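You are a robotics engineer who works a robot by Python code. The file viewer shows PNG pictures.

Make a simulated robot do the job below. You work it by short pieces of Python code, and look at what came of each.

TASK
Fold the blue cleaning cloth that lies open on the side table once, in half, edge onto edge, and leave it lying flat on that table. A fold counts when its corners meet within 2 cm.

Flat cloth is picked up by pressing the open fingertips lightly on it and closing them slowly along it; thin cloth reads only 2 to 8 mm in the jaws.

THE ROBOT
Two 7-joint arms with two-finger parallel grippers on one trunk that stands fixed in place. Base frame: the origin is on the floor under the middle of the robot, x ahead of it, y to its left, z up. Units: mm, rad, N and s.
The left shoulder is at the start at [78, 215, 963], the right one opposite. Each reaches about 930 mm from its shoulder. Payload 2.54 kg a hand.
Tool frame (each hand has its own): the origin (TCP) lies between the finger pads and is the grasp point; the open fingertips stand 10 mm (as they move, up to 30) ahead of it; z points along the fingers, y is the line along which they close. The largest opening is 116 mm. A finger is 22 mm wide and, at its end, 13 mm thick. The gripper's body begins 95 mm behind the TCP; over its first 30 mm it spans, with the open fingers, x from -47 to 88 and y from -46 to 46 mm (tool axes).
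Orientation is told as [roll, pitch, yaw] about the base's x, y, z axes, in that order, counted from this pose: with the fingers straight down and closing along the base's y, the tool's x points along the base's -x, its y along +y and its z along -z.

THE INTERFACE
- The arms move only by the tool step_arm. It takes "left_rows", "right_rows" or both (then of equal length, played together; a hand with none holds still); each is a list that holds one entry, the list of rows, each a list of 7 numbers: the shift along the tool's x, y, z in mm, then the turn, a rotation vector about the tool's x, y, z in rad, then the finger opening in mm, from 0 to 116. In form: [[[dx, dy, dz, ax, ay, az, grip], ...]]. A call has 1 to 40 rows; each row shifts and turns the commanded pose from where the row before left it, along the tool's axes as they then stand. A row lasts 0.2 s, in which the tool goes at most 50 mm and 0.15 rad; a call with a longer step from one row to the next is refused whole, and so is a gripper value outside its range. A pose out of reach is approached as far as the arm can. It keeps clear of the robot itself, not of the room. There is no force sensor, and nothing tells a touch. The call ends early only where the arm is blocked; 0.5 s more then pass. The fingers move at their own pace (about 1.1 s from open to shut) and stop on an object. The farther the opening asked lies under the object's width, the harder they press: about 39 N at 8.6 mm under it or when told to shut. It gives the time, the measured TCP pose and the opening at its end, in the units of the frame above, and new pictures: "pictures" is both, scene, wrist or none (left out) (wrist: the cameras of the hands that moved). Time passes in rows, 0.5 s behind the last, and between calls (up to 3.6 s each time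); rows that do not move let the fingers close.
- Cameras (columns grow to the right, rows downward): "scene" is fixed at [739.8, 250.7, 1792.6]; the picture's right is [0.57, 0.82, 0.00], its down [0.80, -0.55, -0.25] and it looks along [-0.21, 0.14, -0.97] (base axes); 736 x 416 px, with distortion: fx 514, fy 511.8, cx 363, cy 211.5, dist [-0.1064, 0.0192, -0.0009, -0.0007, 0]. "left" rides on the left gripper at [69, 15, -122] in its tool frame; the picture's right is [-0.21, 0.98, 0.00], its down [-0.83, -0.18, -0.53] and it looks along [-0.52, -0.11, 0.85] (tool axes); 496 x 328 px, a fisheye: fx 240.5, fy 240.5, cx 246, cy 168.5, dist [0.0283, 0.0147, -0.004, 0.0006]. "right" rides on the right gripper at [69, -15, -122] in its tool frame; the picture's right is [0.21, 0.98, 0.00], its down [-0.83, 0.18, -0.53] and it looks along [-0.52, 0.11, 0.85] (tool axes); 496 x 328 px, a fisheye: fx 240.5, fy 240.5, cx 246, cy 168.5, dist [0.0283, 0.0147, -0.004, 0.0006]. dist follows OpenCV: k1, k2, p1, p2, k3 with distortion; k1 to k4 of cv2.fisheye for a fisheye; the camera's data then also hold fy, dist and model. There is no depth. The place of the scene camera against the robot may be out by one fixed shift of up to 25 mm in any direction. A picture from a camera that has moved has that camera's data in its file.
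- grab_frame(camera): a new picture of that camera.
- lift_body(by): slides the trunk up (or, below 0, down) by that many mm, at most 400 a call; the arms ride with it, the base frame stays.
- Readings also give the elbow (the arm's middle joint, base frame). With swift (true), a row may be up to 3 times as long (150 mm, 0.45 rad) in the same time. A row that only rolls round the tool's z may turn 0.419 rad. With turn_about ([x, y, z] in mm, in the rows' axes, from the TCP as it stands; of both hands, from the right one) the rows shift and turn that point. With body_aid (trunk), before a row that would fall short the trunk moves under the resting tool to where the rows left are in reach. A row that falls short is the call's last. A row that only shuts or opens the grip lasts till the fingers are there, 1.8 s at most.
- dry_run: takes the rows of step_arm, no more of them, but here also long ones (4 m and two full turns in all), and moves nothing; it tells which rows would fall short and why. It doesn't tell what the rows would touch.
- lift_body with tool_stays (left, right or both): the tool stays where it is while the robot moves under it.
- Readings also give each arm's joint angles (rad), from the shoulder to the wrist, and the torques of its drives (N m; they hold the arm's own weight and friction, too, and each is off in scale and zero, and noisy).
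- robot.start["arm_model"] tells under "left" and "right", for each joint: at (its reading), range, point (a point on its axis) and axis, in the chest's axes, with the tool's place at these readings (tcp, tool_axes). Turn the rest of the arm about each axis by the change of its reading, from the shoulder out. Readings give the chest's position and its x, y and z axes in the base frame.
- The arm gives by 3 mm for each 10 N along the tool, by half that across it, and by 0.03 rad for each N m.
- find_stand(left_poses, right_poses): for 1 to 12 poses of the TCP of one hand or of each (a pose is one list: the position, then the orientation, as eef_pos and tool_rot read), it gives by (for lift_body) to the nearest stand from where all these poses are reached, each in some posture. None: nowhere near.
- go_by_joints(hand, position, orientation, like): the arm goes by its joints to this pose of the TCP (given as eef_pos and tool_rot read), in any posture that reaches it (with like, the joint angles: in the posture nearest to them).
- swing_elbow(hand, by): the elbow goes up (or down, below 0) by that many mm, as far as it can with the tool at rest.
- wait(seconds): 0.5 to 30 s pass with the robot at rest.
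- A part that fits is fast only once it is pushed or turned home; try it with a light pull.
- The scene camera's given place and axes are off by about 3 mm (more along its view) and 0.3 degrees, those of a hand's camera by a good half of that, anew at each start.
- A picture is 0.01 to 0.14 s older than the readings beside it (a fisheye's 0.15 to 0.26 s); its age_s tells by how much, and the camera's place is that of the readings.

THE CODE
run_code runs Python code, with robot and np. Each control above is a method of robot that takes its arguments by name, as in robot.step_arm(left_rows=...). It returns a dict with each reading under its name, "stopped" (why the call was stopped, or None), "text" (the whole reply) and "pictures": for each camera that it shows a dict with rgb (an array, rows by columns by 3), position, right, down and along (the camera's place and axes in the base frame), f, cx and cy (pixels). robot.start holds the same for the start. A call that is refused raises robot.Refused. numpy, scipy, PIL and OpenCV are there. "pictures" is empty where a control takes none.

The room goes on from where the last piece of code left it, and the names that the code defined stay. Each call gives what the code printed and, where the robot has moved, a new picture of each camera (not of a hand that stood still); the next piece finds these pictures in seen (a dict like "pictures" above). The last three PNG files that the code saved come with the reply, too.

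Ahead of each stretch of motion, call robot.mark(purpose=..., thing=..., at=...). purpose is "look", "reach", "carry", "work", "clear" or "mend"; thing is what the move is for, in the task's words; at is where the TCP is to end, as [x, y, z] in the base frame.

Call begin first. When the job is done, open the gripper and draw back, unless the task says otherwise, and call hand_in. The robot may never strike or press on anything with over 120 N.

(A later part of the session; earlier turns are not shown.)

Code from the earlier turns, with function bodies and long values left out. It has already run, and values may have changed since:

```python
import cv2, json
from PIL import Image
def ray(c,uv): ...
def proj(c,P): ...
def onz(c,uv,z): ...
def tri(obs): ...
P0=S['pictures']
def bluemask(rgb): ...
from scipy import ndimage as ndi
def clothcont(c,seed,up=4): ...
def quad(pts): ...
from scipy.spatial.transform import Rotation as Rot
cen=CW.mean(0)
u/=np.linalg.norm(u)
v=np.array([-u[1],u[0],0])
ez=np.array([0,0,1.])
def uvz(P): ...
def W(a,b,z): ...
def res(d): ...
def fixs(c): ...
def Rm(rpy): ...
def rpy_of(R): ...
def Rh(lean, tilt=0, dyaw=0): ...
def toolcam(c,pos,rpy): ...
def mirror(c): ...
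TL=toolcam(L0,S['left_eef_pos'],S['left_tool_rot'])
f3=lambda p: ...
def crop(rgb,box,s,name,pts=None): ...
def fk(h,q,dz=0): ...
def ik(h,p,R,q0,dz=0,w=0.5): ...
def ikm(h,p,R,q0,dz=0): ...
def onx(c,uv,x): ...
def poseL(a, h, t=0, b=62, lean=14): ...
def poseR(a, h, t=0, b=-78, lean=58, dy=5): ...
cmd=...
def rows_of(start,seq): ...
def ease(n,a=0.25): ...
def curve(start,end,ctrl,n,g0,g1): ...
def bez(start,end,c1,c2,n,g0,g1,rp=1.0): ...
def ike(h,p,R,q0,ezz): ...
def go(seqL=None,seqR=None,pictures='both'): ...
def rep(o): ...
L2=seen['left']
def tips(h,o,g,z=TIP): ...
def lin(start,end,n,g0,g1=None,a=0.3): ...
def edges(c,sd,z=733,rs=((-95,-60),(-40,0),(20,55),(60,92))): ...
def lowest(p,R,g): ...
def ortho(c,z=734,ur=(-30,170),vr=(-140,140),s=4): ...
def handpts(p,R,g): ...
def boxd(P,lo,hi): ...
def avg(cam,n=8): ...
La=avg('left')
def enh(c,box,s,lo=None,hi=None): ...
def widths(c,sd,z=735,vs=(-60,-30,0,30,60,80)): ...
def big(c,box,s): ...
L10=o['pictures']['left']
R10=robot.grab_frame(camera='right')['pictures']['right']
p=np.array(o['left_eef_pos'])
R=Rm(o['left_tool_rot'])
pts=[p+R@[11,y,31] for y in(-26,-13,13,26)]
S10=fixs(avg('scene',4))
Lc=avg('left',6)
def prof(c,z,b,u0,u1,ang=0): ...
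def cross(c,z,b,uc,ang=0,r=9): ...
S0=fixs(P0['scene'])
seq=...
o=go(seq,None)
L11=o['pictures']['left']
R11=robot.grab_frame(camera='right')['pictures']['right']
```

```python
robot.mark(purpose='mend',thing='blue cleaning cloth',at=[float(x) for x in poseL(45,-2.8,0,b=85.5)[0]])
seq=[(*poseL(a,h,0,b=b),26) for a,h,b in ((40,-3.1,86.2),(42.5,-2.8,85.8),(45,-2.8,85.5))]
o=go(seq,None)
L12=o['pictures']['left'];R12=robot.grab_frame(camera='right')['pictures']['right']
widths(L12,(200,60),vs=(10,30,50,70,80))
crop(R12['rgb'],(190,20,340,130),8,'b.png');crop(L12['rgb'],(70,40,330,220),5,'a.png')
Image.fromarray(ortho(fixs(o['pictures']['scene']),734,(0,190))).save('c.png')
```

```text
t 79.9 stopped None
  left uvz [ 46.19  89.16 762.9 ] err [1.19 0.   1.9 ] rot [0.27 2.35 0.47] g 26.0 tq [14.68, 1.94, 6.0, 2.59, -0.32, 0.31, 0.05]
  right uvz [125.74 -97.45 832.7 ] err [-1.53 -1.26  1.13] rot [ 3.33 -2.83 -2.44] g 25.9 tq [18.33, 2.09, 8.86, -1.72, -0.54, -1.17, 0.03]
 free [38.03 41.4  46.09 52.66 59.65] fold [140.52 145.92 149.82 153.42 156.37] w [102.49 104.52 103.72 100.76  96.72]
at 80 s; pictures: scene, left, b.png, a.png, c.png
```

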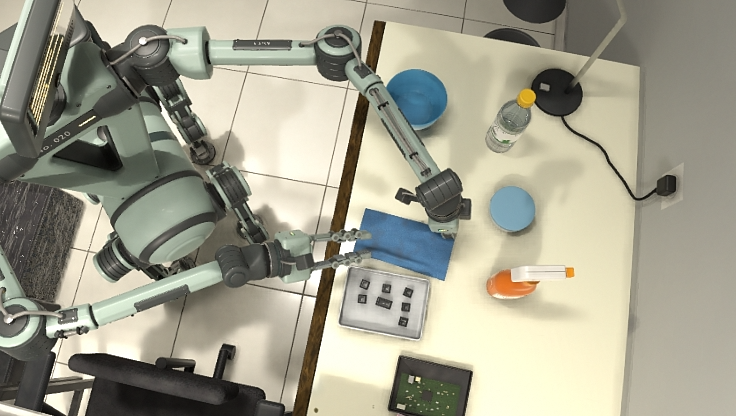

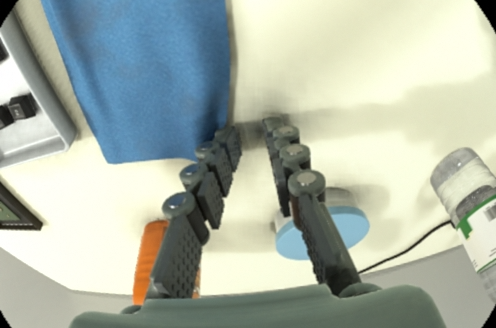

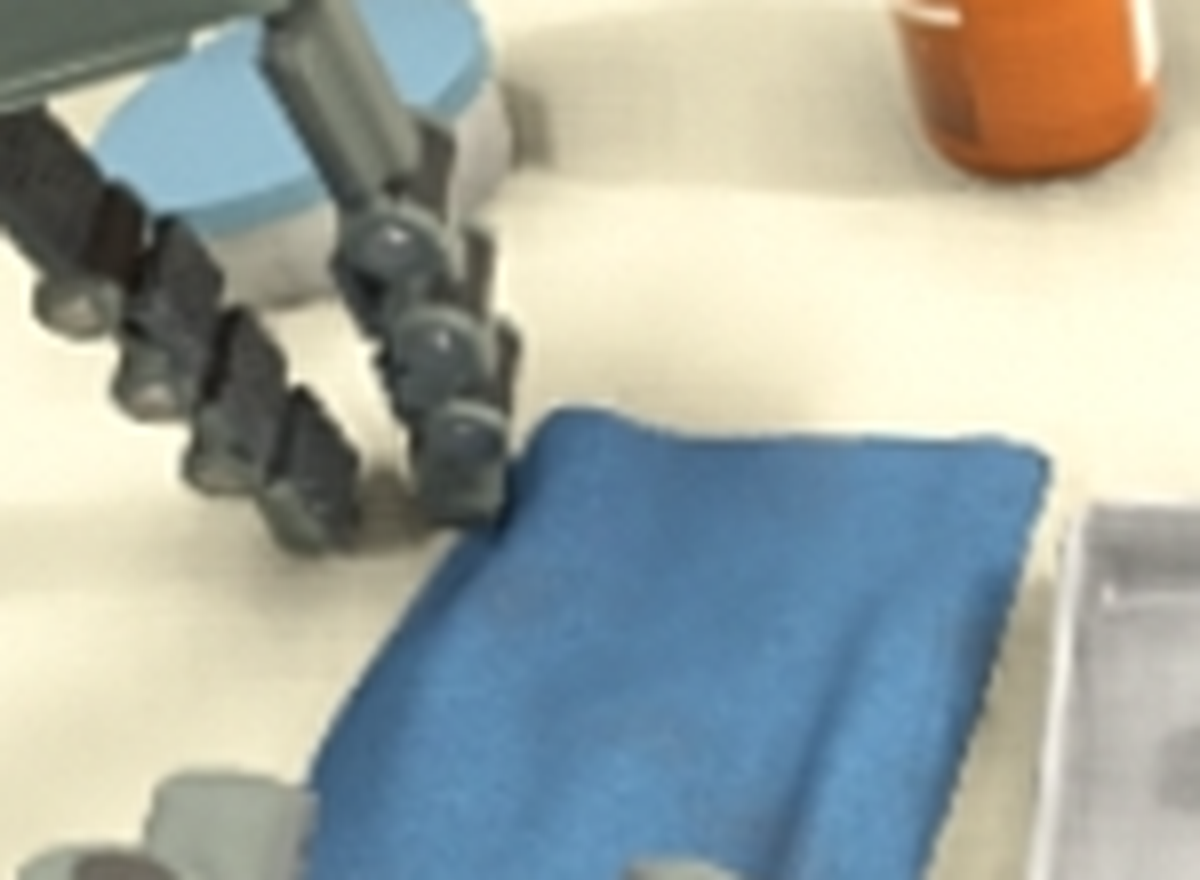

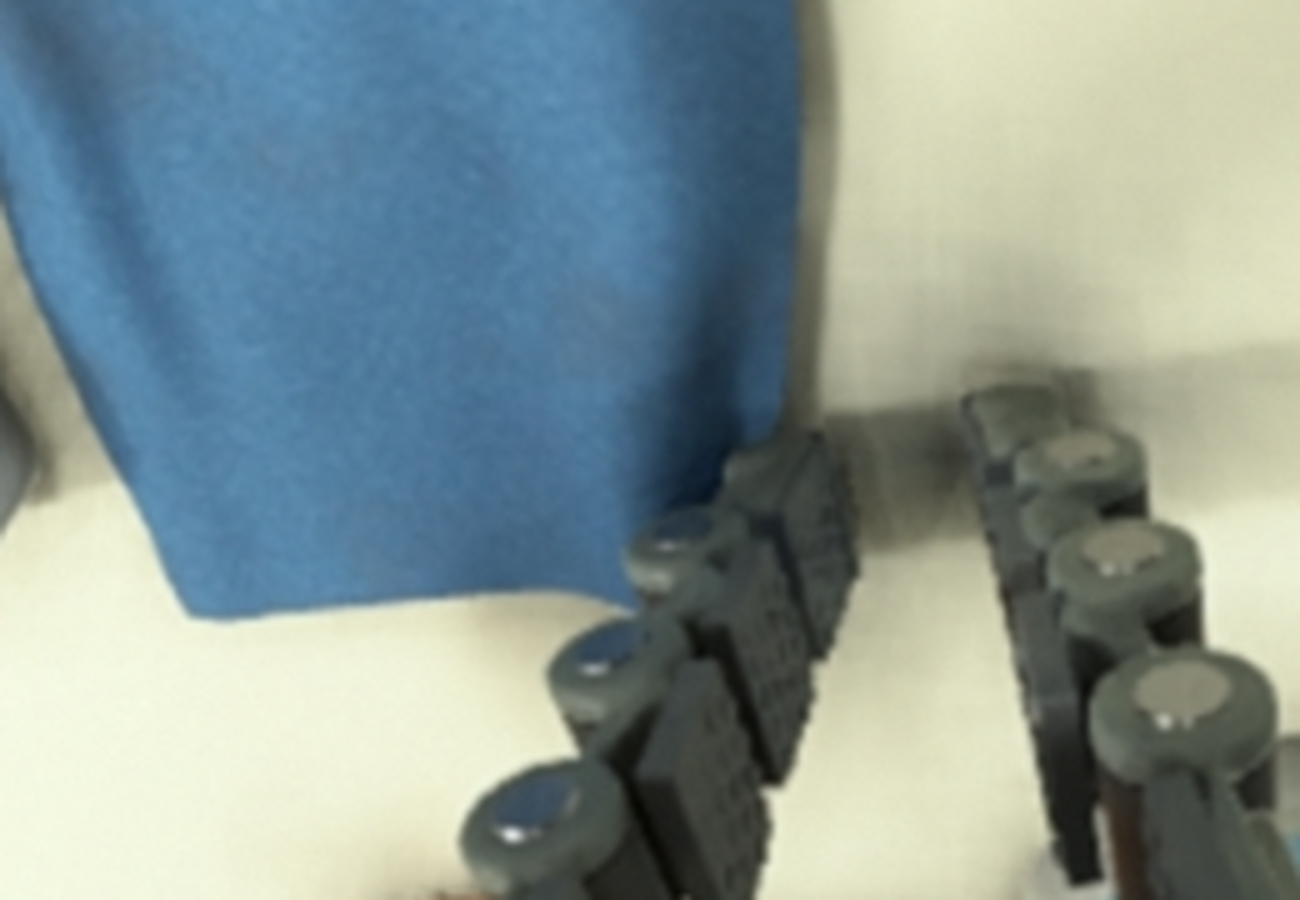

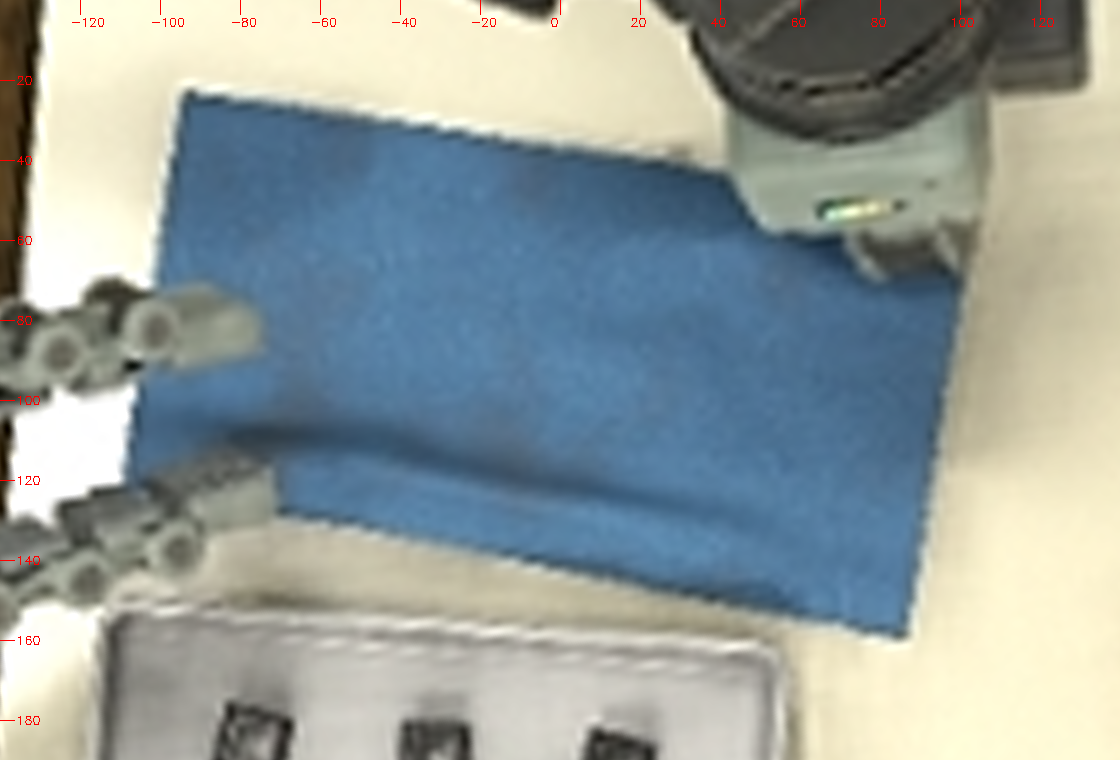

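```python
robot.mark(purpose='mend',thing='blue cleaning cloth',at=[float(x) for x in poseL(40,30,0,b=85.5)[0]])
seq=[(*poseL(a,h,0,b=b),26) for a,h,b in ((45.3,-1.8,85.5),(45.3,-0.5,85.5),(45.3,1.5,85.5),(45,5,85.5),(44,12,85.5),(42,22,85.5),(40,30,85.5))]
o=go(seq,None)
L13=o['pictures']['left'];R13=robot.grab_frame(camera='right')['pictures']['right']
widths(L13,(200,60),vs=(10,30,50,70,80,88))
crop(R13['rgb'],(190,20,340,130),8,'b.png');crop(L13['rgb'],(70,20,330,200),5,'a.png')
Image.fromarray(ortho(fixs(o['pictures']['scene']),734,(0,190))).save('c.png')
```

```text
t 81.8 stopped None
  left uvz [ 41.28  87.64 793.9 ] err [ 1.28 -1.52  0.1 ] rot [-0.48  3.01  0.47] g 26.0 tq [16.31, 1.73, 6.28, 2.87, -0.47, 0.19, 0.04]
  right uvz [125.82 -97.25 832.5 ] err [-1.44 -1.05  0.93] rot [ 3.33 -2.83 -2.44] g 25.9 tq [18.49, 2.17, 8.97, -1.68, -0.57, -1.15, 0.06]
 free [40.24 43.25 47.06 51.07 53.33 55.15] fold [141.96 147.46 151.77 156.18 158.97 149.69] w [101.72 104.21 104.71 105.11 105.64  94.54]
at 82 s; pictures: scene, left, b.png, a.png, c.png
```

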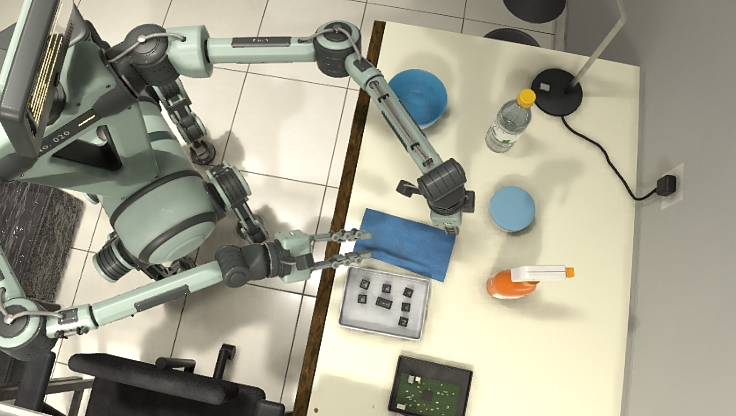

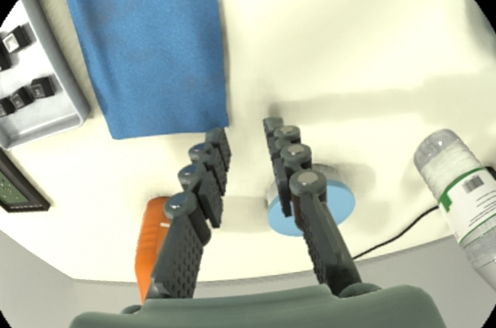

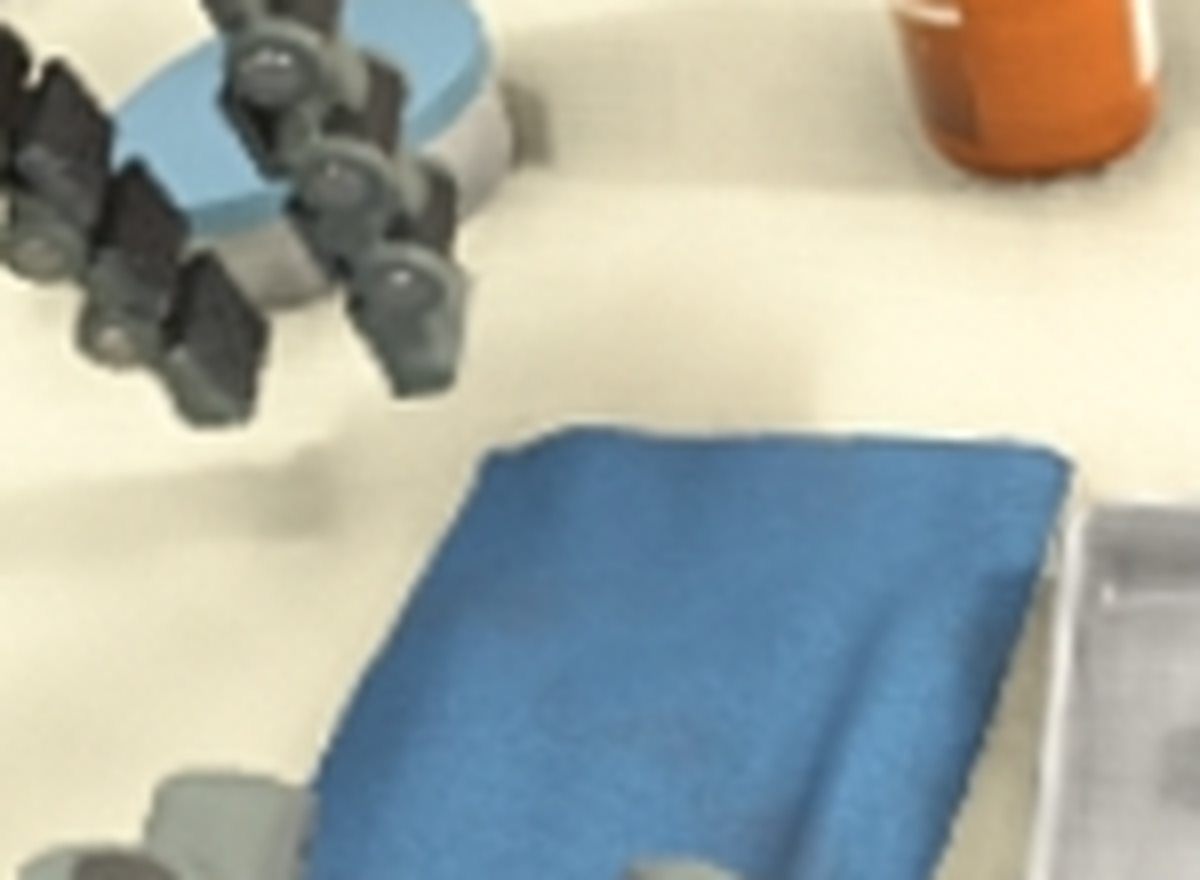

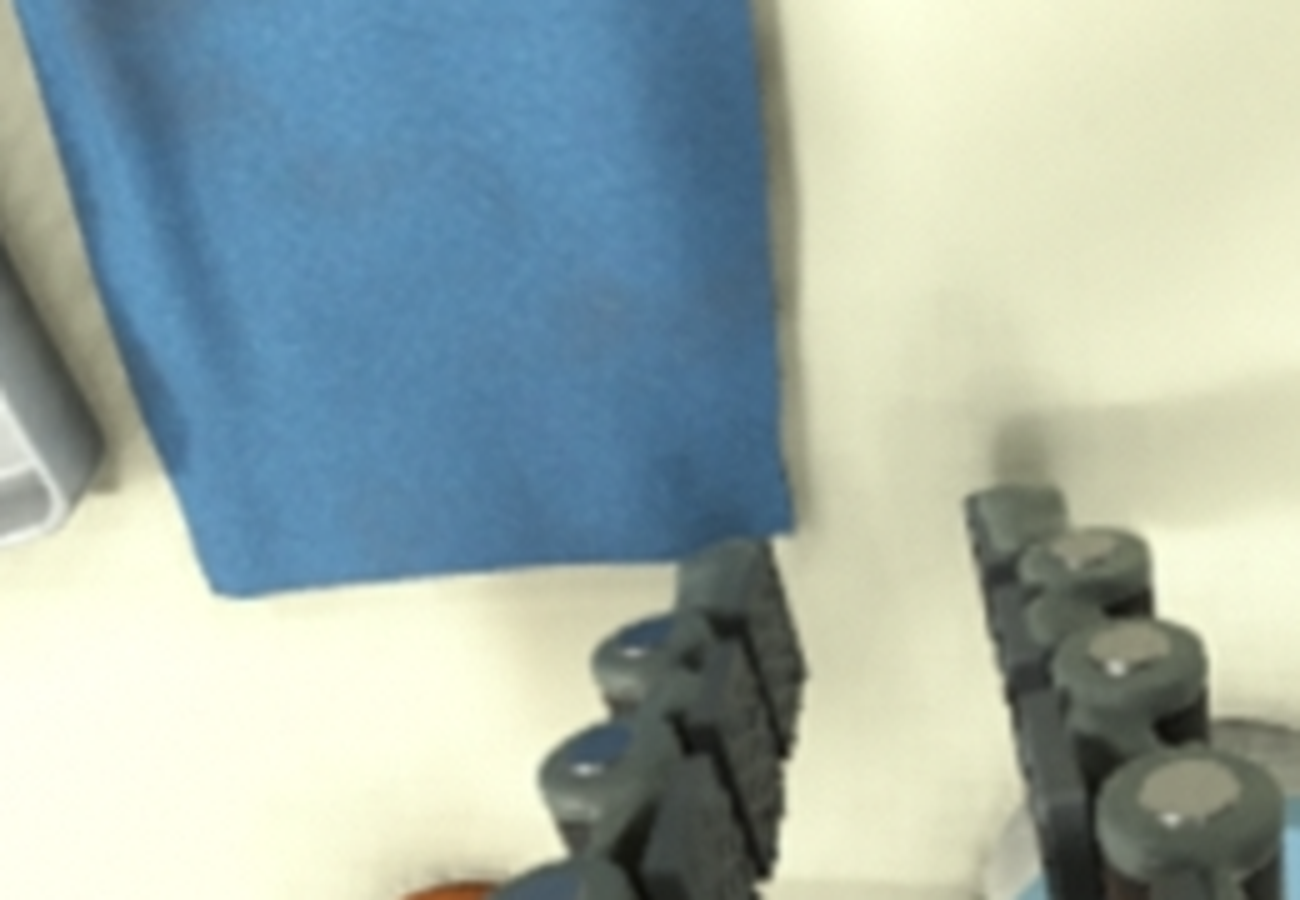

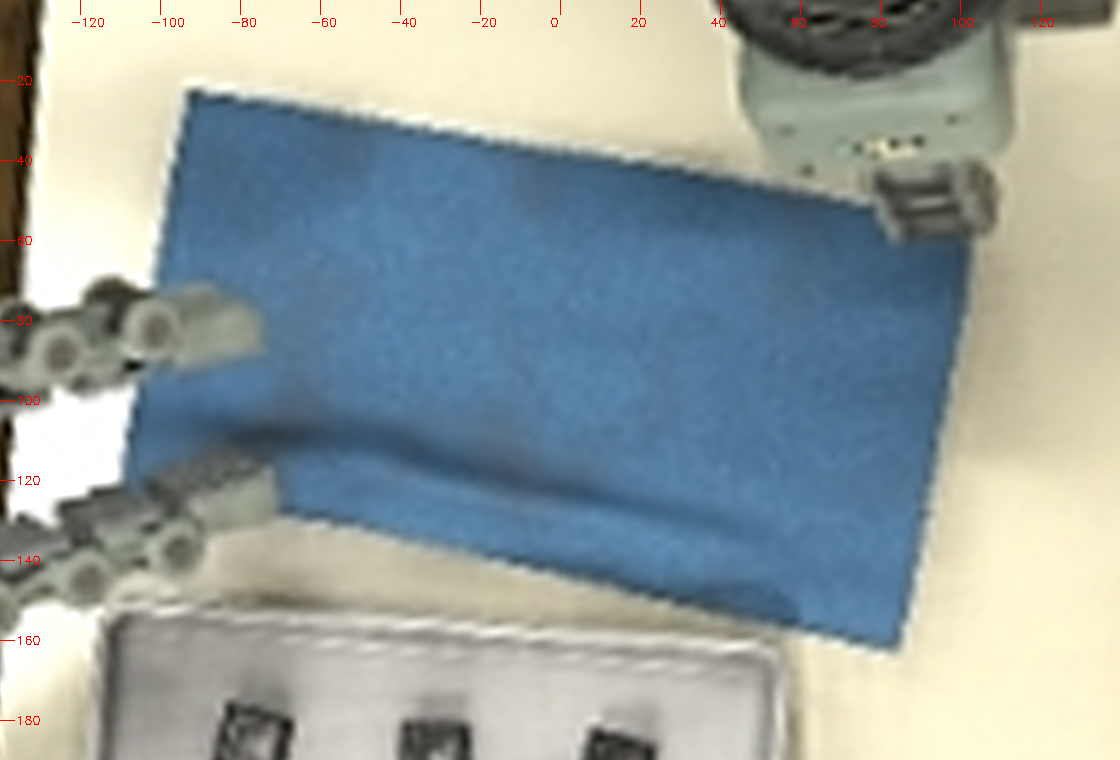

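```python
Ld=avg('left',10)
def orth2(c,z,org,ang,ur,vr,s=4):
    e1=u*np.cos(ang)-v*np.sin(ang);e2=v*np.cos(ang)+u*np.sin(ang)
    aa,bb=np.meshgrid(np.arange(ur[0],ur[1],1/s),np.arange(vr[0],vr[1],1/s),indexing='ij')
    P=W(org[0],org[1],z)+aa[...,None]*e1+bb[...,None]*e2
    m=proj(c,P.reshape(-1,3)).reshape(*aa.shape,2).astype(np.float32)
    return cv2.remap(c['rgb'].astype(np.float32),m[...,0],m[...,1],cv2.INTER_CUBIC)
def hp(a):
    g=np.log(a.mean(2)+1);return np.clip(ndi.gaussian_filter(g,2)-ndi.gaussian_filter(g,10),-.04,.04).astype(np.float32)
F=orth2(L2,732,(-99,101),0,(-10,215),(-110,10));print(F.shape)
outs=[F]
def edge_u(A,b,u0,r=6):
    j=int((b+110)*4);i0=int((u0-r+10)*4);i1=int((u0+r+10)*4);g=(A[i0:i1,j-4:j+5,2]-A[i0:i1,j-4:j+5,0]).mean(1)
    t=(g-g[:6].mean())/(g[-6:].mean()-g[:6].mean());return u0-r+np.argmax(t>0.5)/4
print('flat',[(b,edge_u(F,b,0),edge_u(F,b,200)) for b in(-5,-15,-30,-50)])
for nm,c,org,ang in (('now',Ld,(55,107),np.radians(11)),('first',La,(50,105),np.radians(9))):
    G=orth2(c,733.5,org,ang,(-10,215),(-110,10));outs.append(G)
    print(nm,[(b,edge_u(G,b,0),edge_u(G,b,107)) for b in(-5,-15,-30,-50)])
    hF,hG=hp(F),hp(G)
    for b in(-25,-50):
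        row=[]
        for a in(15,35,55,75,92):
            i,j=int((a+10)*4),int((b+110)*4);T=hG[i-40:i+40,j-56:j+56];Sx=hF[i-76:i+76,j-92:j+92]
            r=cv2.matchTemplate(Sx,T,cv2.TM_CCOEFF_NORMED);_,mx,_,loc=cv2.minMaxLoc(r);row.append((a,(loc[1]-36)/4,(loc[0]-36)/4,round(mx,2)))
        print('  ',b,row)
Image.fromarray(np.hstack(outs).clip(0,255).astype(np.uint8)).save('a.png')
```

```text
left noise 9.421185
(900, 480, 3)
flat [(-5, np.float64(0.0), np.float64(199.5)), (-15, np.float64(-0.25), np.float64(199.25)), (-30, np.float64(0.0), np.float64(199.25)), (-50, np.float64(0.25), np.float64(199.0))]
now [(-5, np.float64(2.75), np.float64(108.25)), (-15, np.float64(3.5), np.float64(107.5)), (-30, np.float64(3.25), np.float64(107.25)), (-50, np.float64(3.0), np.float64(106.5))]
code35:10: RuntimeWarning: invalid value encountered in log
  g=np.log(a.mean(2)+1);return np.clip(ndi.gaussian_filter(g,2)-ndi.gaussian_filter(g,10),-.04,.04).astype(np.float32)
   -25 [(15, -3.0, 0.5, 0.67), (35, -3.25, 0.25, 0.45), (55, -9.0, -8.75, 0.2), (75, -3.0, -8.75, 0.24), (92, -1.75, -1.25, 0.29)]
   -50 [(15, -3.0, 0.25, 0.82), (35, -3.0, 0.5, 0.79), (55, -2.75, 0.25, 0.56), (75, -2.75, -0.75, 0.48), (92, -2.75, -1.75, 0.4)]
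first [(-5, np.float64(0.75), np.float64(108.75)), (-15, np.float64(0.75), np.float64(108.25)), (-30, np.float64(0.75), np.float64(107.75)), (-50, np.float64(0.75), np.float64(107.0))]
   -25 [(15, 0.0, -1.5, 0.59), (35, 0.0, -1.5, 0.47), (55, -7.5, -6.25, 0.19), (75, 0.25, -2.25, 0.2), (92, 9.0, 5.25, 0.29)]
   -50 [(15, 0.5, -1.5, 0.85), (35, -0.25, -1.0, 0.8), (55, 0.0, -1.25, 0.62), (75, 0.0, -1.75, 0.39), (92, 1.75, -2.75, 0.33)]
at 82 s; pictures: a.png
```

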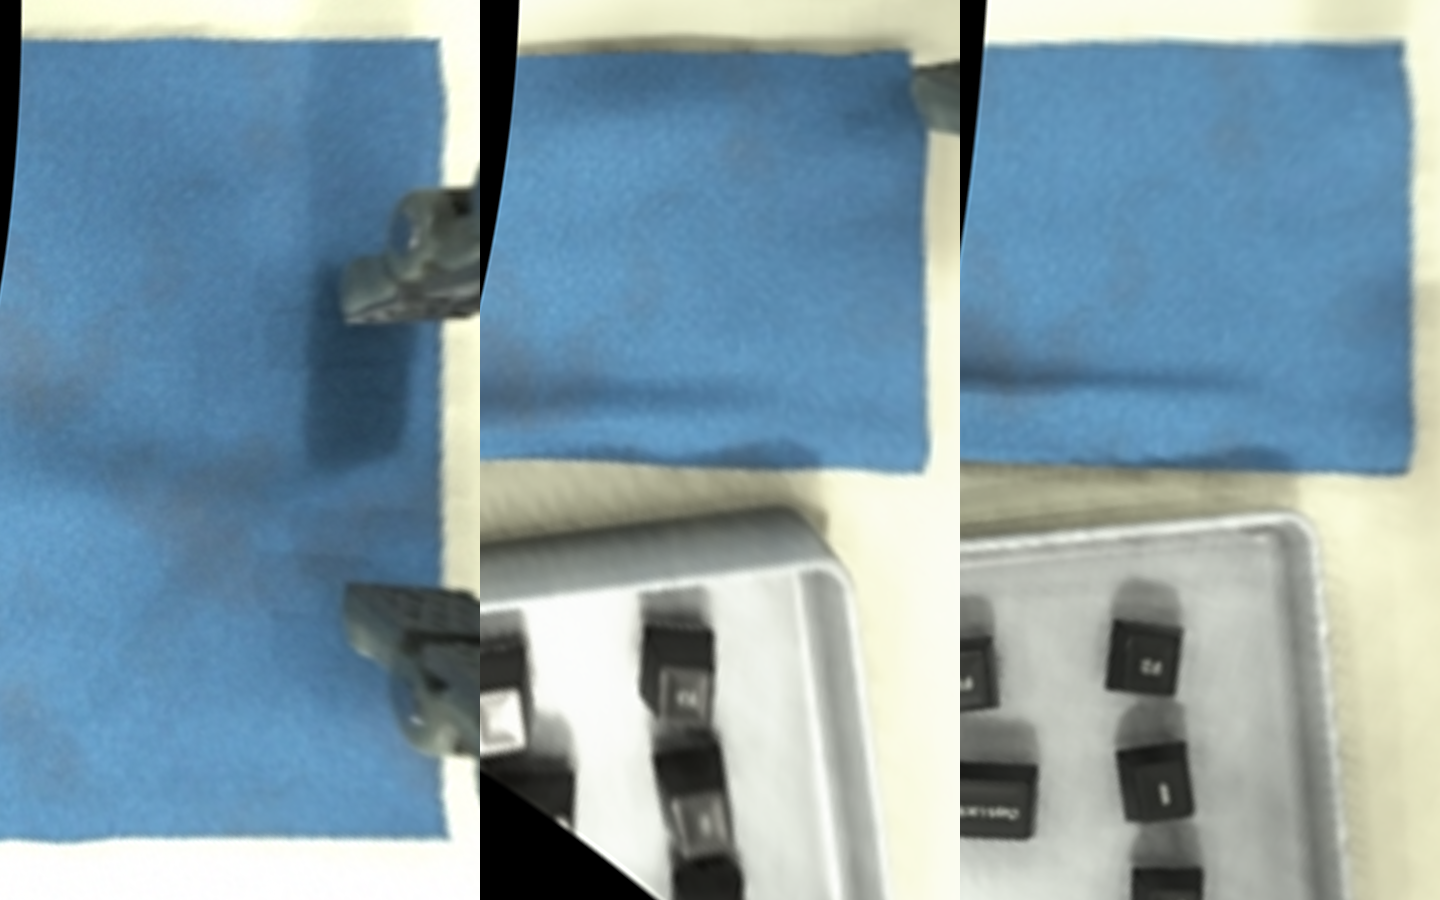

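```python
def Rlook(lean,tilt,roll): return Rh(lean,tilt,0)@Rot.from_rotvec([0,0,roll]).as_matrix()
def sm(x): x=np.clip(x,0,1);return x*x*(3-2*x)
p0=uvz(cmd['left'][0]);pe=np.array([118,126,788.])
def lookpose(s):
    a=sm((s-0.3)/0.7)
    p=p0+(pe-p0)*a+np.array([0,0,14])*np.sin(np.pi*s)
    return W(*p),Rlook(14*(1-sm(s)),50*a,np.pi*min(1,s/0.9))
ss=np.linspace(0,1,400);PR=[lookpose(s) for s in ss]
ang=np.r_[0,np.cumsum([Rot.from_matrix(PR[i][1].T@PR[i+1][1]).magnitude() for i in range(399)])]
N=29;seqk=[(*lookpose(np.interp(e*ang[-1],ang,ss)),26) for e in np.clip(ease(N,0.12),0,1)]
def cyl(P,c,r,top): return np.hypot(np.maximum(0,np.hypot(P[:,0]-c[0],P[:,1]-c[1])-r),np.maximum(0,P[:,2]-top)).min()
def fullhand(p,R,g):
    pts=[[x,y,z] for x in(55,90) for y in(-10,40) for z in(-105,-145)]+[[x,y,z] for x in(-65,-47,47) for y in(-46,46) for z in(-140,-180)]+[[55*np.cos(t),55*np.sin(t),z] for t in np.arange(0,6.28,.4) for z in(-200,-235,-285)]
    return np.r_[handpts(p,R,g),uvz(p+np.array(pts)@R.T)]
def clear(seq):
    out=[]
    for x in seq:
        P=fullhand(*x);out.append([P[:,2].min()-737,cyl(P,(-170,184),36,950),cyl(P,(-8,215),48,765),cyl(P,(160,205),42,970),cyl(P,(-225,-14),75,795),boxd(P,(150,-112,700),(270,60,756))])
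    return dict(zip(('cloth','bottle','jar','spray','bowl','tray'),np.array(out).min(0).round().tolist()))
print(clear(seqk));rl=rows_of(cmd['left'],seqk);print(max(np.linalg.norm(r[3:6]) for r in rl))
print(robot.dry_run(left_rows=[rl])['text'])
p,R,_=seqk[-1];print('camera',uvz(p+R@TL['position']))
c=dict(TL);c['position']=p+R@TL['position']
for k in('right','down','along'):c[k]=R@TL[k]
print(proj(c,[W(56,104,733),W(73,101,733),W(163,85,733)]))
q=np.array(o['left_joint angles'])
for x in seqk[::4]+seqk[-1:]:
    q,e=ik('left',x[0],x[1],q);print(q,round(e,1),uvz(fk('left',q)[2][3]).round())
```

```text
{'cloth': 12.0, 'bottle': 14.0, 'jar': 49.0, 'spray': 25.0, 'bowl': 137.0, 'tray': 59.0}
0.1294807771739229
every row is in reach
camera [ 32.79 196.99 876.56]
[[139.48 219.79]
 [159.88 208.57]
 [244.28 162.67]]
[ 1.5   1.06 -1.28  1.2   1.25 -1.63  0.93] 0.0 [-225. -172.  956.]
[ 1.53  1.06 -1.3   1.19  1.27 -1.64  0.51] 0.0 [-223. -171.  960.]
[ 1.56  1.04 -1.32  1.14  1.3  -1.66 -0.03] 0.0 [-217. -170.  965.]
[ 1.56  1.03 -1.31  1.08  1.37 -1.64 -0.59] 0.0 [-213. -170.  967.]
[ 1.51  1.05 -1.24  1.01  1.51 -1.53 -1.15] 0.0 [-220. -171.  959.]
[ 1.41  1.06 -1.13  0.94  1.69 -1.39 -1.73] 0.0 [-227. -173.  943.]
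[ 1.3   1.05 -1.    0.85  1.86 -1.29 -2.35] 0.0 [-225. -174.  922.]
[ 1.22  1.02 -0.92  0.78  1.96 -1.25 -2.69] 0.0 [-218. -175.  907.]
[ 1.22  1.02 -0.92  0.78  1.96 -1.25 -2.69] 0.0 [-218. -175.  907.]
at 82 s; pictures: scene
```

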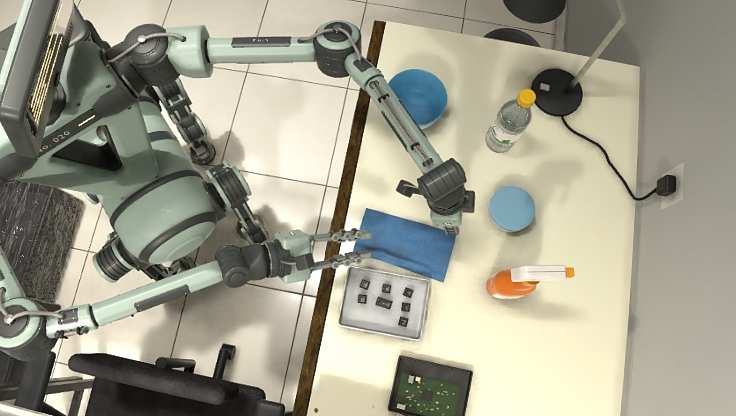

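```python
pe=np.array([128,122,786.])
def lookpose(s):
    a=sm((s-0.3)/0.7)
    p=p0+(pe-p0)*a+np.array([0,0,14])*np.sin(np.pi*s)
    return W(*p),Rlook(14*(1-sm(s)),46*sm((s-0.2)/0.8),np.pi*min(1,s/0.9))
PR=[lookpose(s) for s in ss]
ang=np.r_[0,np.cumsum([Rot.from_matrix(PR[i][1].T@PR[i+1][1]).magnitude() for i in range(399)])]
N=26;seqk=[(*lookpose(np.interp(e*ang[-1],ang,ss)),26) for e in np.clip(ease(N,0.12),0,1)]
cl=clear(seqk);print(cl);rl=rows_of(cmd['left'],seqk);print(max(np.linalg.norm(r[3:6]) for r in rl))
dr=robot.dry_run(left_rows=[rl])['text'];print(dr)
if 'every row' in dr and cl['bottle']>25 and cl['spray']>22:
    robot.mark(purpose='look',thing='blue cleaning cloth',at=[float(x) for x in seqk[-1][0]])
    o=go(seqk,None)
    Le=avg('left',10)
    Image.fromarray(big(Le,(100,130,280,260),8)).save('a.png')
    Image.fromarray(orth2(Le,733.5,(55,107),np.radians(11),(-10,125),(-60,25),9).clip(0,255).astype(np.uint8)).save('b.png')
```

```text
{'cloth': 10.0, 'bottle': 33.0, 'jar': 55.0, 'spray': 28.0, 'bowl': 145.0, 'tray': 52.0}
0.14193871939862726
every row is in reach
t 87.5 stopped None
  left uvz [127.73 121.65 786.1 ] err [-0.27 -0.35  0.1 ] rot [-1.6   1.21 -2.42] g 26.0 tq [17.09, 4.87, 5.23, 4.32, 0.75, 0.74, 0.03]
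  right uvz [125.81 -97.39 832.6 ] err [-1.45 -1.19  1.03] rot [ 3.33 -2.83 -2.44] g 25.9 tq [18.09, 1.7, 8.99, -1.51, -0.56, -1.18, 0.04]
left noise 4.5631046
at 87 s; pictures: scene, left, a.png, b.png
```

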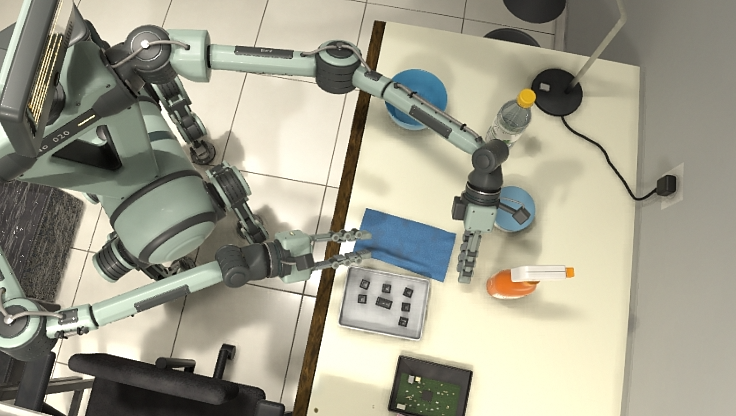

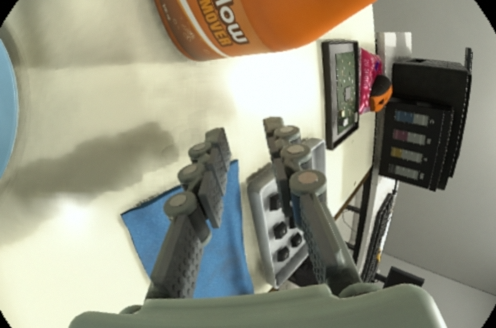

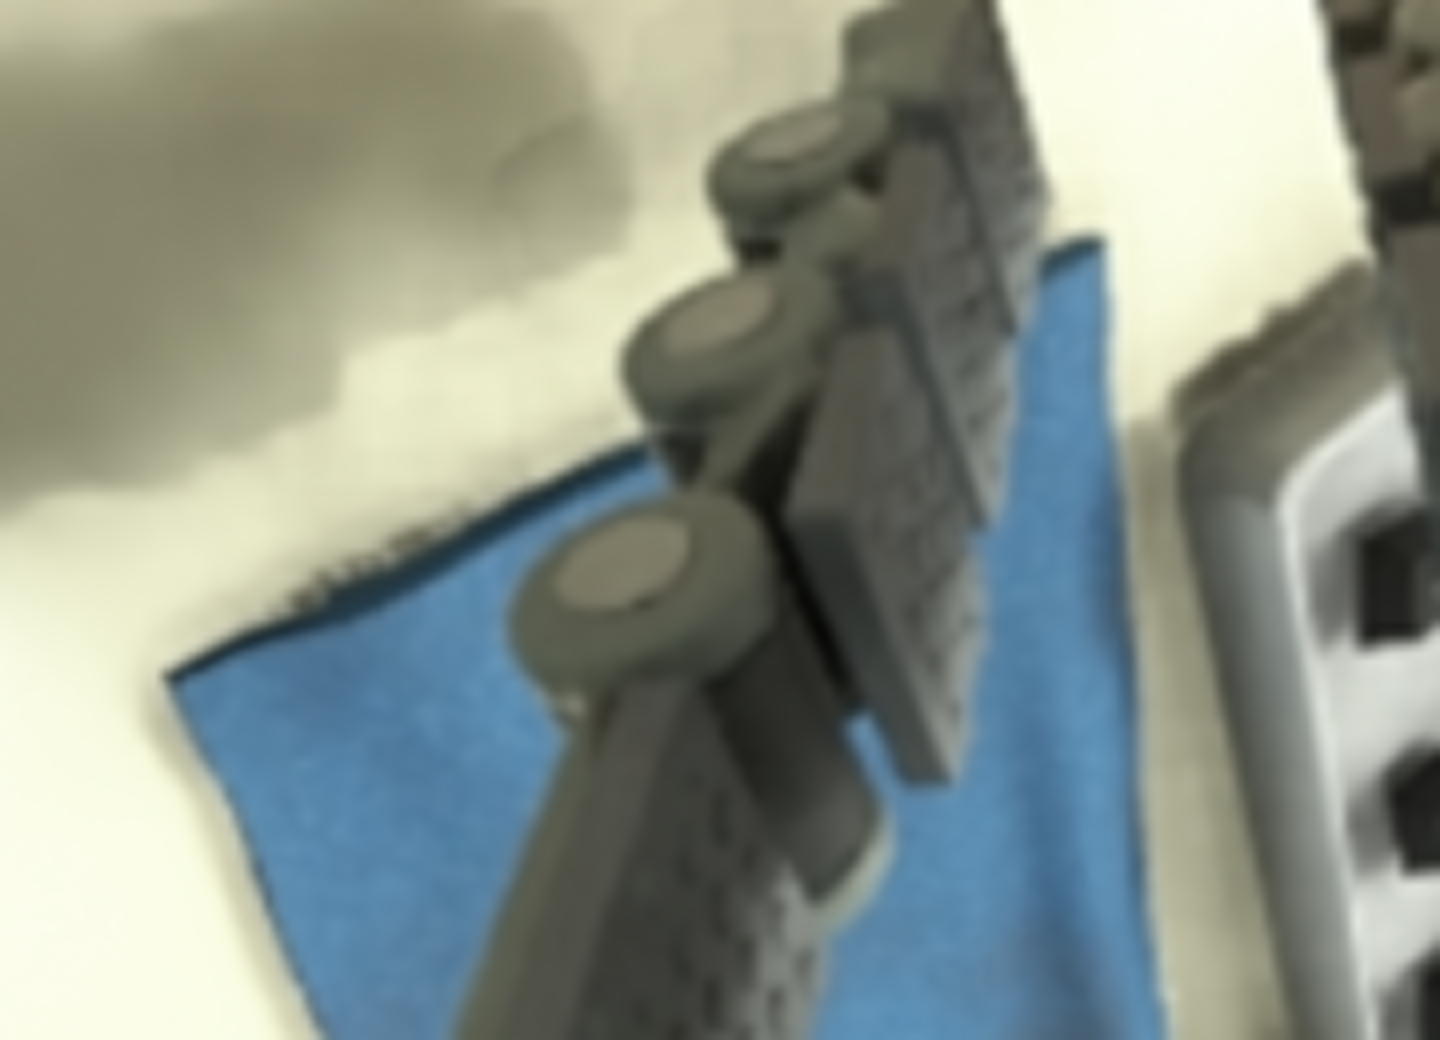

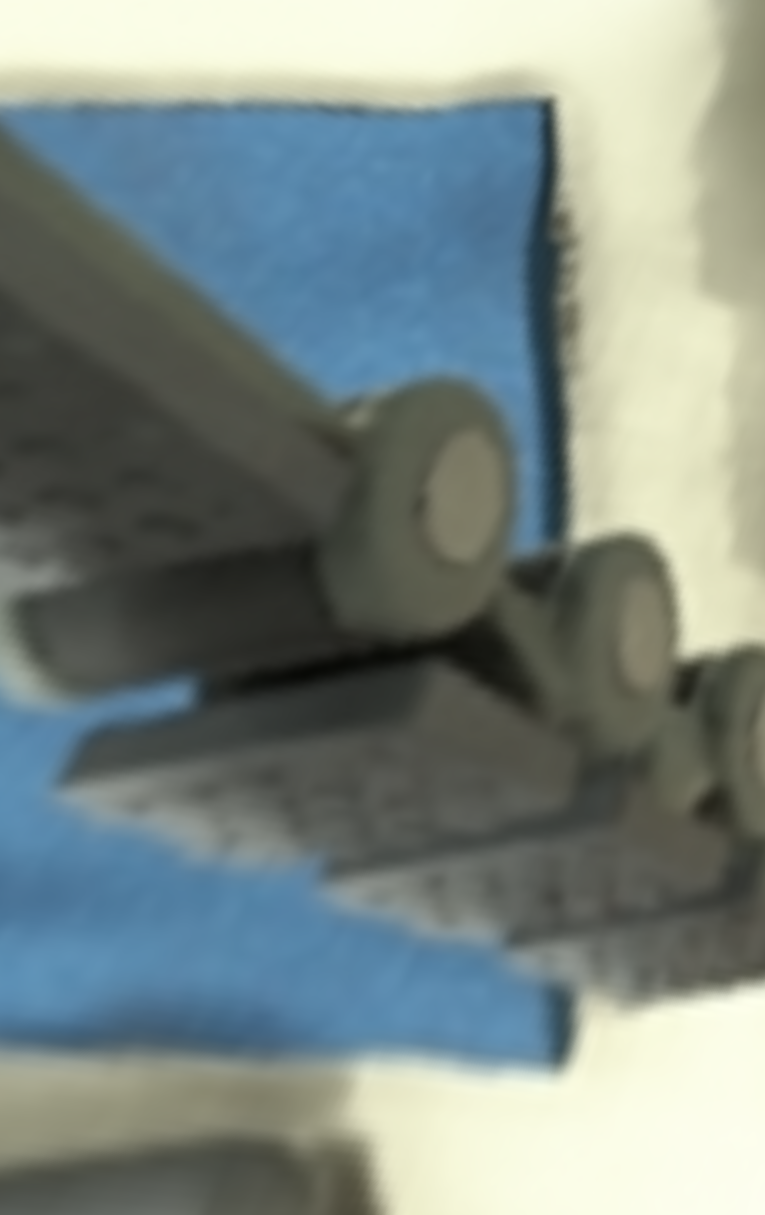

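```python
Le=avg('left',24)
G=orth2(Le,732.5,(55,107),np.radians(11),(-6,44),(-8,10),26)
g=np.clip(G,0,255)/255
im1=(g**0.6*255).astype(np.uint8)
bl=np.clip((G[...,2]-G[...,0]+25)*3.0,0,255).astype(np.uint8);im2=np.dstack([bl]*3)
lum=np.clip((G.mean(2)-20)*2.2,0,255).astype(np.uint8);im3=np.dstack([lum]*3)
im=np.ascontiguousarray(np.hstack([im1,im2,im3]))
for a in range(-5,44,5):
    y=int((a+6)*26)
    for x in(0,468,936): cv2.line(im,(x,y),(x+25,y),(255,0,0),1);cv2.putText(im,str(a),(x+28,y+5),0,0.6,(255,0,0))
Image.fromarray(im).save('a.png')
# thickness of the blue band along the edge
for a in range(0,30,1):
    r=G[int((a+6)*26)];blue=(r[:,2]-r[:,0]);l=r.mean(1)
    x0=np.argmax(l<95)/26-8;x1=(np.where(blue>5)[0].max()/26-8) if (blue>5).any() else np.nan
    print(a,round(x0,1),round(x1,1),round(x1-x0,1),end=' | ')
```

```text
left noise 6.2823186
0 -8.0 nan nan | 1 -8.0 -1.0 7.0 | 2 -0.5 0.5 1.1 | 3 -0.4 0.7 1.1 | 4 -0.5 0.8 1.4 | 5 -0.5 0.9 1.4 | 6 -0.5 0.9 1.5 | 7 -0.4 1.0 1.4 | 8 -0.6 1.0 1.6 | 9 -0.7 1.0 1.7 | 10 -0.8 1.0 1.8 | 11 -0.9 0.8 1.8 | 12 -1.2 0.8 2.0 | 13 -1.4 0.7 2.1 | 14 -1.6 0.6 2.2 | 15 -1.8 0.6 2.3 | 16 -2.0 0.7 2.7 | 17 -2.1 1.1 3.2 | 18 -2.4 1.5 3.8 | 19 -2.2 1.5 3.7 | 20 -2.3 1.4 3.7 | 21 -2.3 1.3 3.7 | 22 -2.2 1.2 3.4 | 23 -2.2 1.1 3.2 | 24 -2.0 1.1 3.2 | 25 -2.0 1.2 3.2 | 26 -1.8 1.2 3.0 | 27 -1.8 1.3 3.1 | 28 -1.7 1.3 2.9 | 29 -1.5 1.3 2.9 |
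at 87 s; pictures: a.png
```

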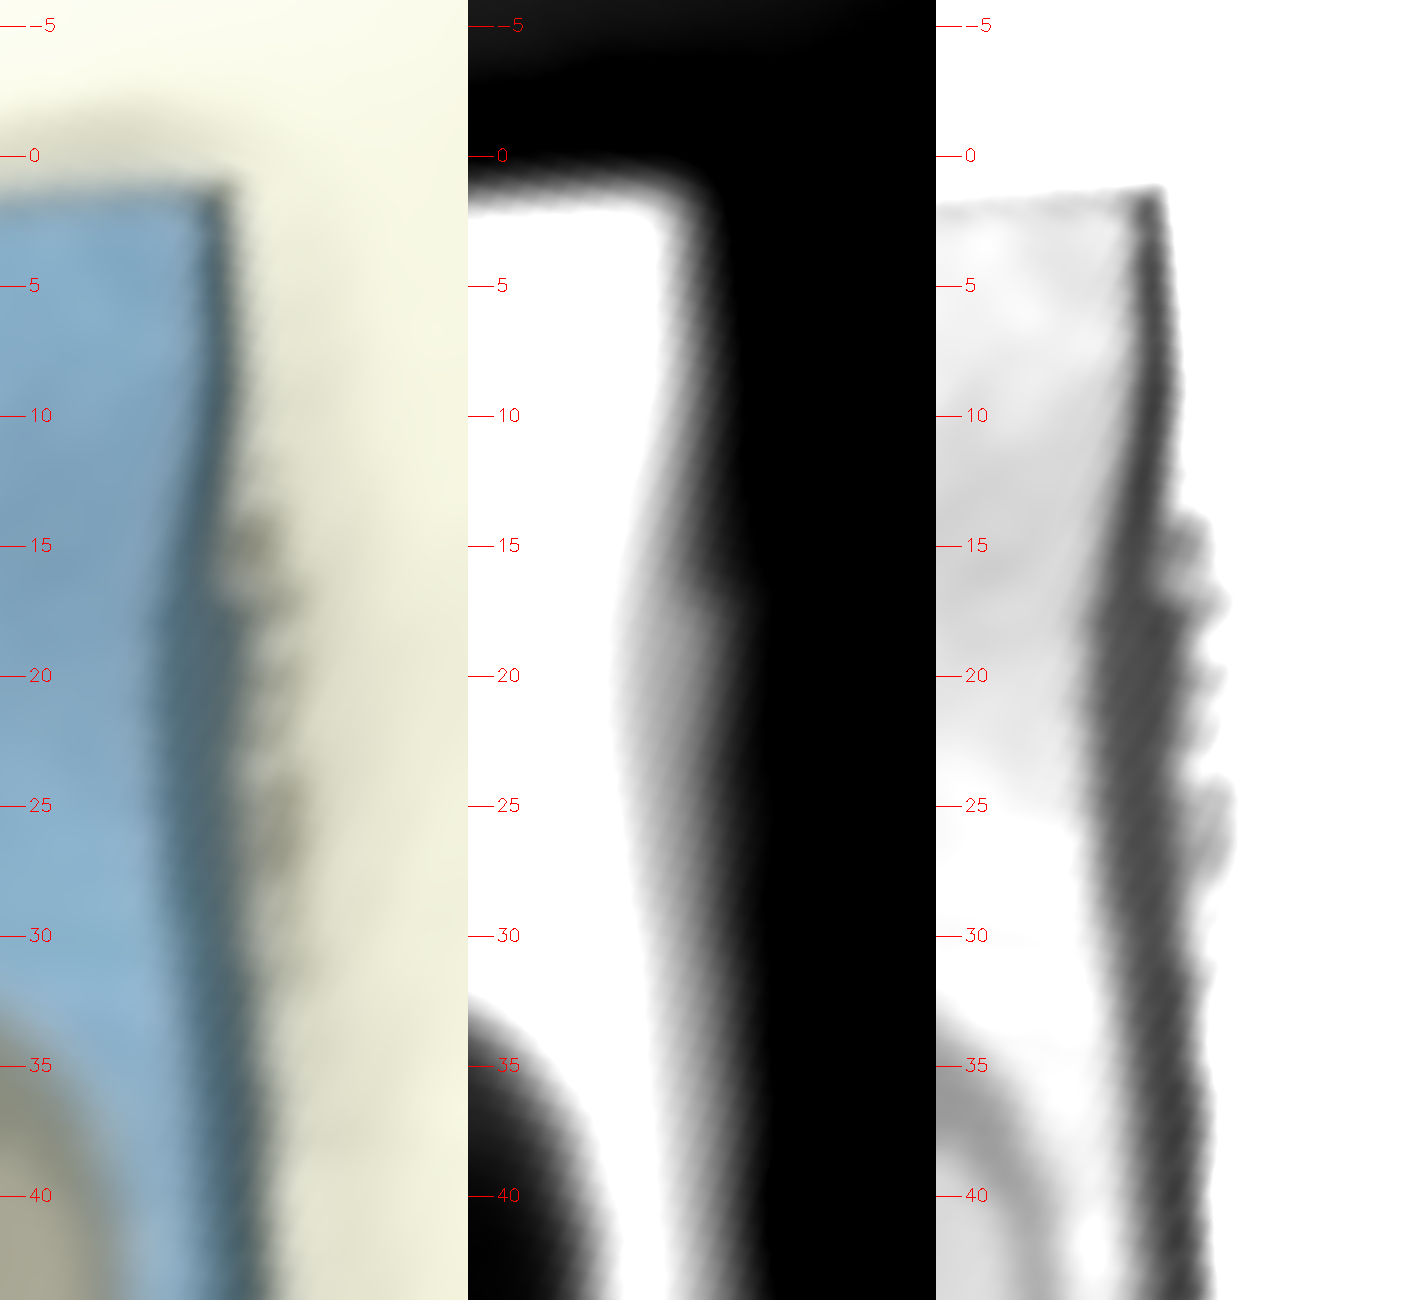

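```python
eL=(W(-30,0,935),Rlook(10,15,np.pi));eR=poseR(85,75,-22,b=-180)
n=14
sl_=curve(cmd['left'],eL,W(105,70,900),n,26,116)
sr_=curve(cmd['right'],eR,(cmd['right'][0]+eR[0])/2+ez*12,n,26,116)
cl=clear(sl_);print(cl,min(handpts(*x)[:,2].min() for x in sr_))
dr=robot.dry_run(left_rows=[rows_of(cmd['left'],sl_)],right_rows=[rows_of(cmd['right'],sr_)])['text'];print(dr)
if 'every row' in dr and cl['bottle']>25 and cl['spray']>22 and cl['cloth']>8:
    robot.mark(purpose='clear',thing='blue cleaning cloth',at=[float(x) for x in eL[0]])
    o=go(sl_,sr_)
    Rf=avg('right',12);Sf=fixs(avg('scene',3))
    Image.fromarray(big(Rf,(180,30,330,160),9)).save('a.png')
    G=orth2(Rf,732.5,(23,-93),np.radians(10),(-10,115),(-25,25),10);Image.fromarray(((np.clip(G,0,255)/255)**0.7*255).astype(np.uint8)).save('b.png')
    Image.fromarray(ortho(Sf,734,(0,190)).clip(0,255).astype(np.uint8)).save('c.png')
```

```text
{'cloth': 13.0, 'bottle': 35.0, 'jar': 59.0, 'spray': 30.0, 'bowl': 110.0, 'tray': 51.0} 780.7005438434677
every row is in reach
t 90.6 stopped None
  left uvz [-31.01  -1.15 935.4 ] err [-1.01 -1.15  0.4 ] rot [ 1.1  -2.58  0.75] g 116.0 tq [11.41, -0.77, 5.75, 1.59, -0.27, 0.45, 0.03]
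  right uvz [  94.36 -199.16  831.3 ] err [-1.41 -0.47  1.01] rot [ 4.45 -1.16 -0.32] g 116.0 tq [16.42, 0.42, 9.13, -0.31, -1.0, -0.74, 0.02]
right noise 7.168908
scene noise 0.54936427
at 91 s; pictures: scene, right, left, a.png, b.png, c.png
```

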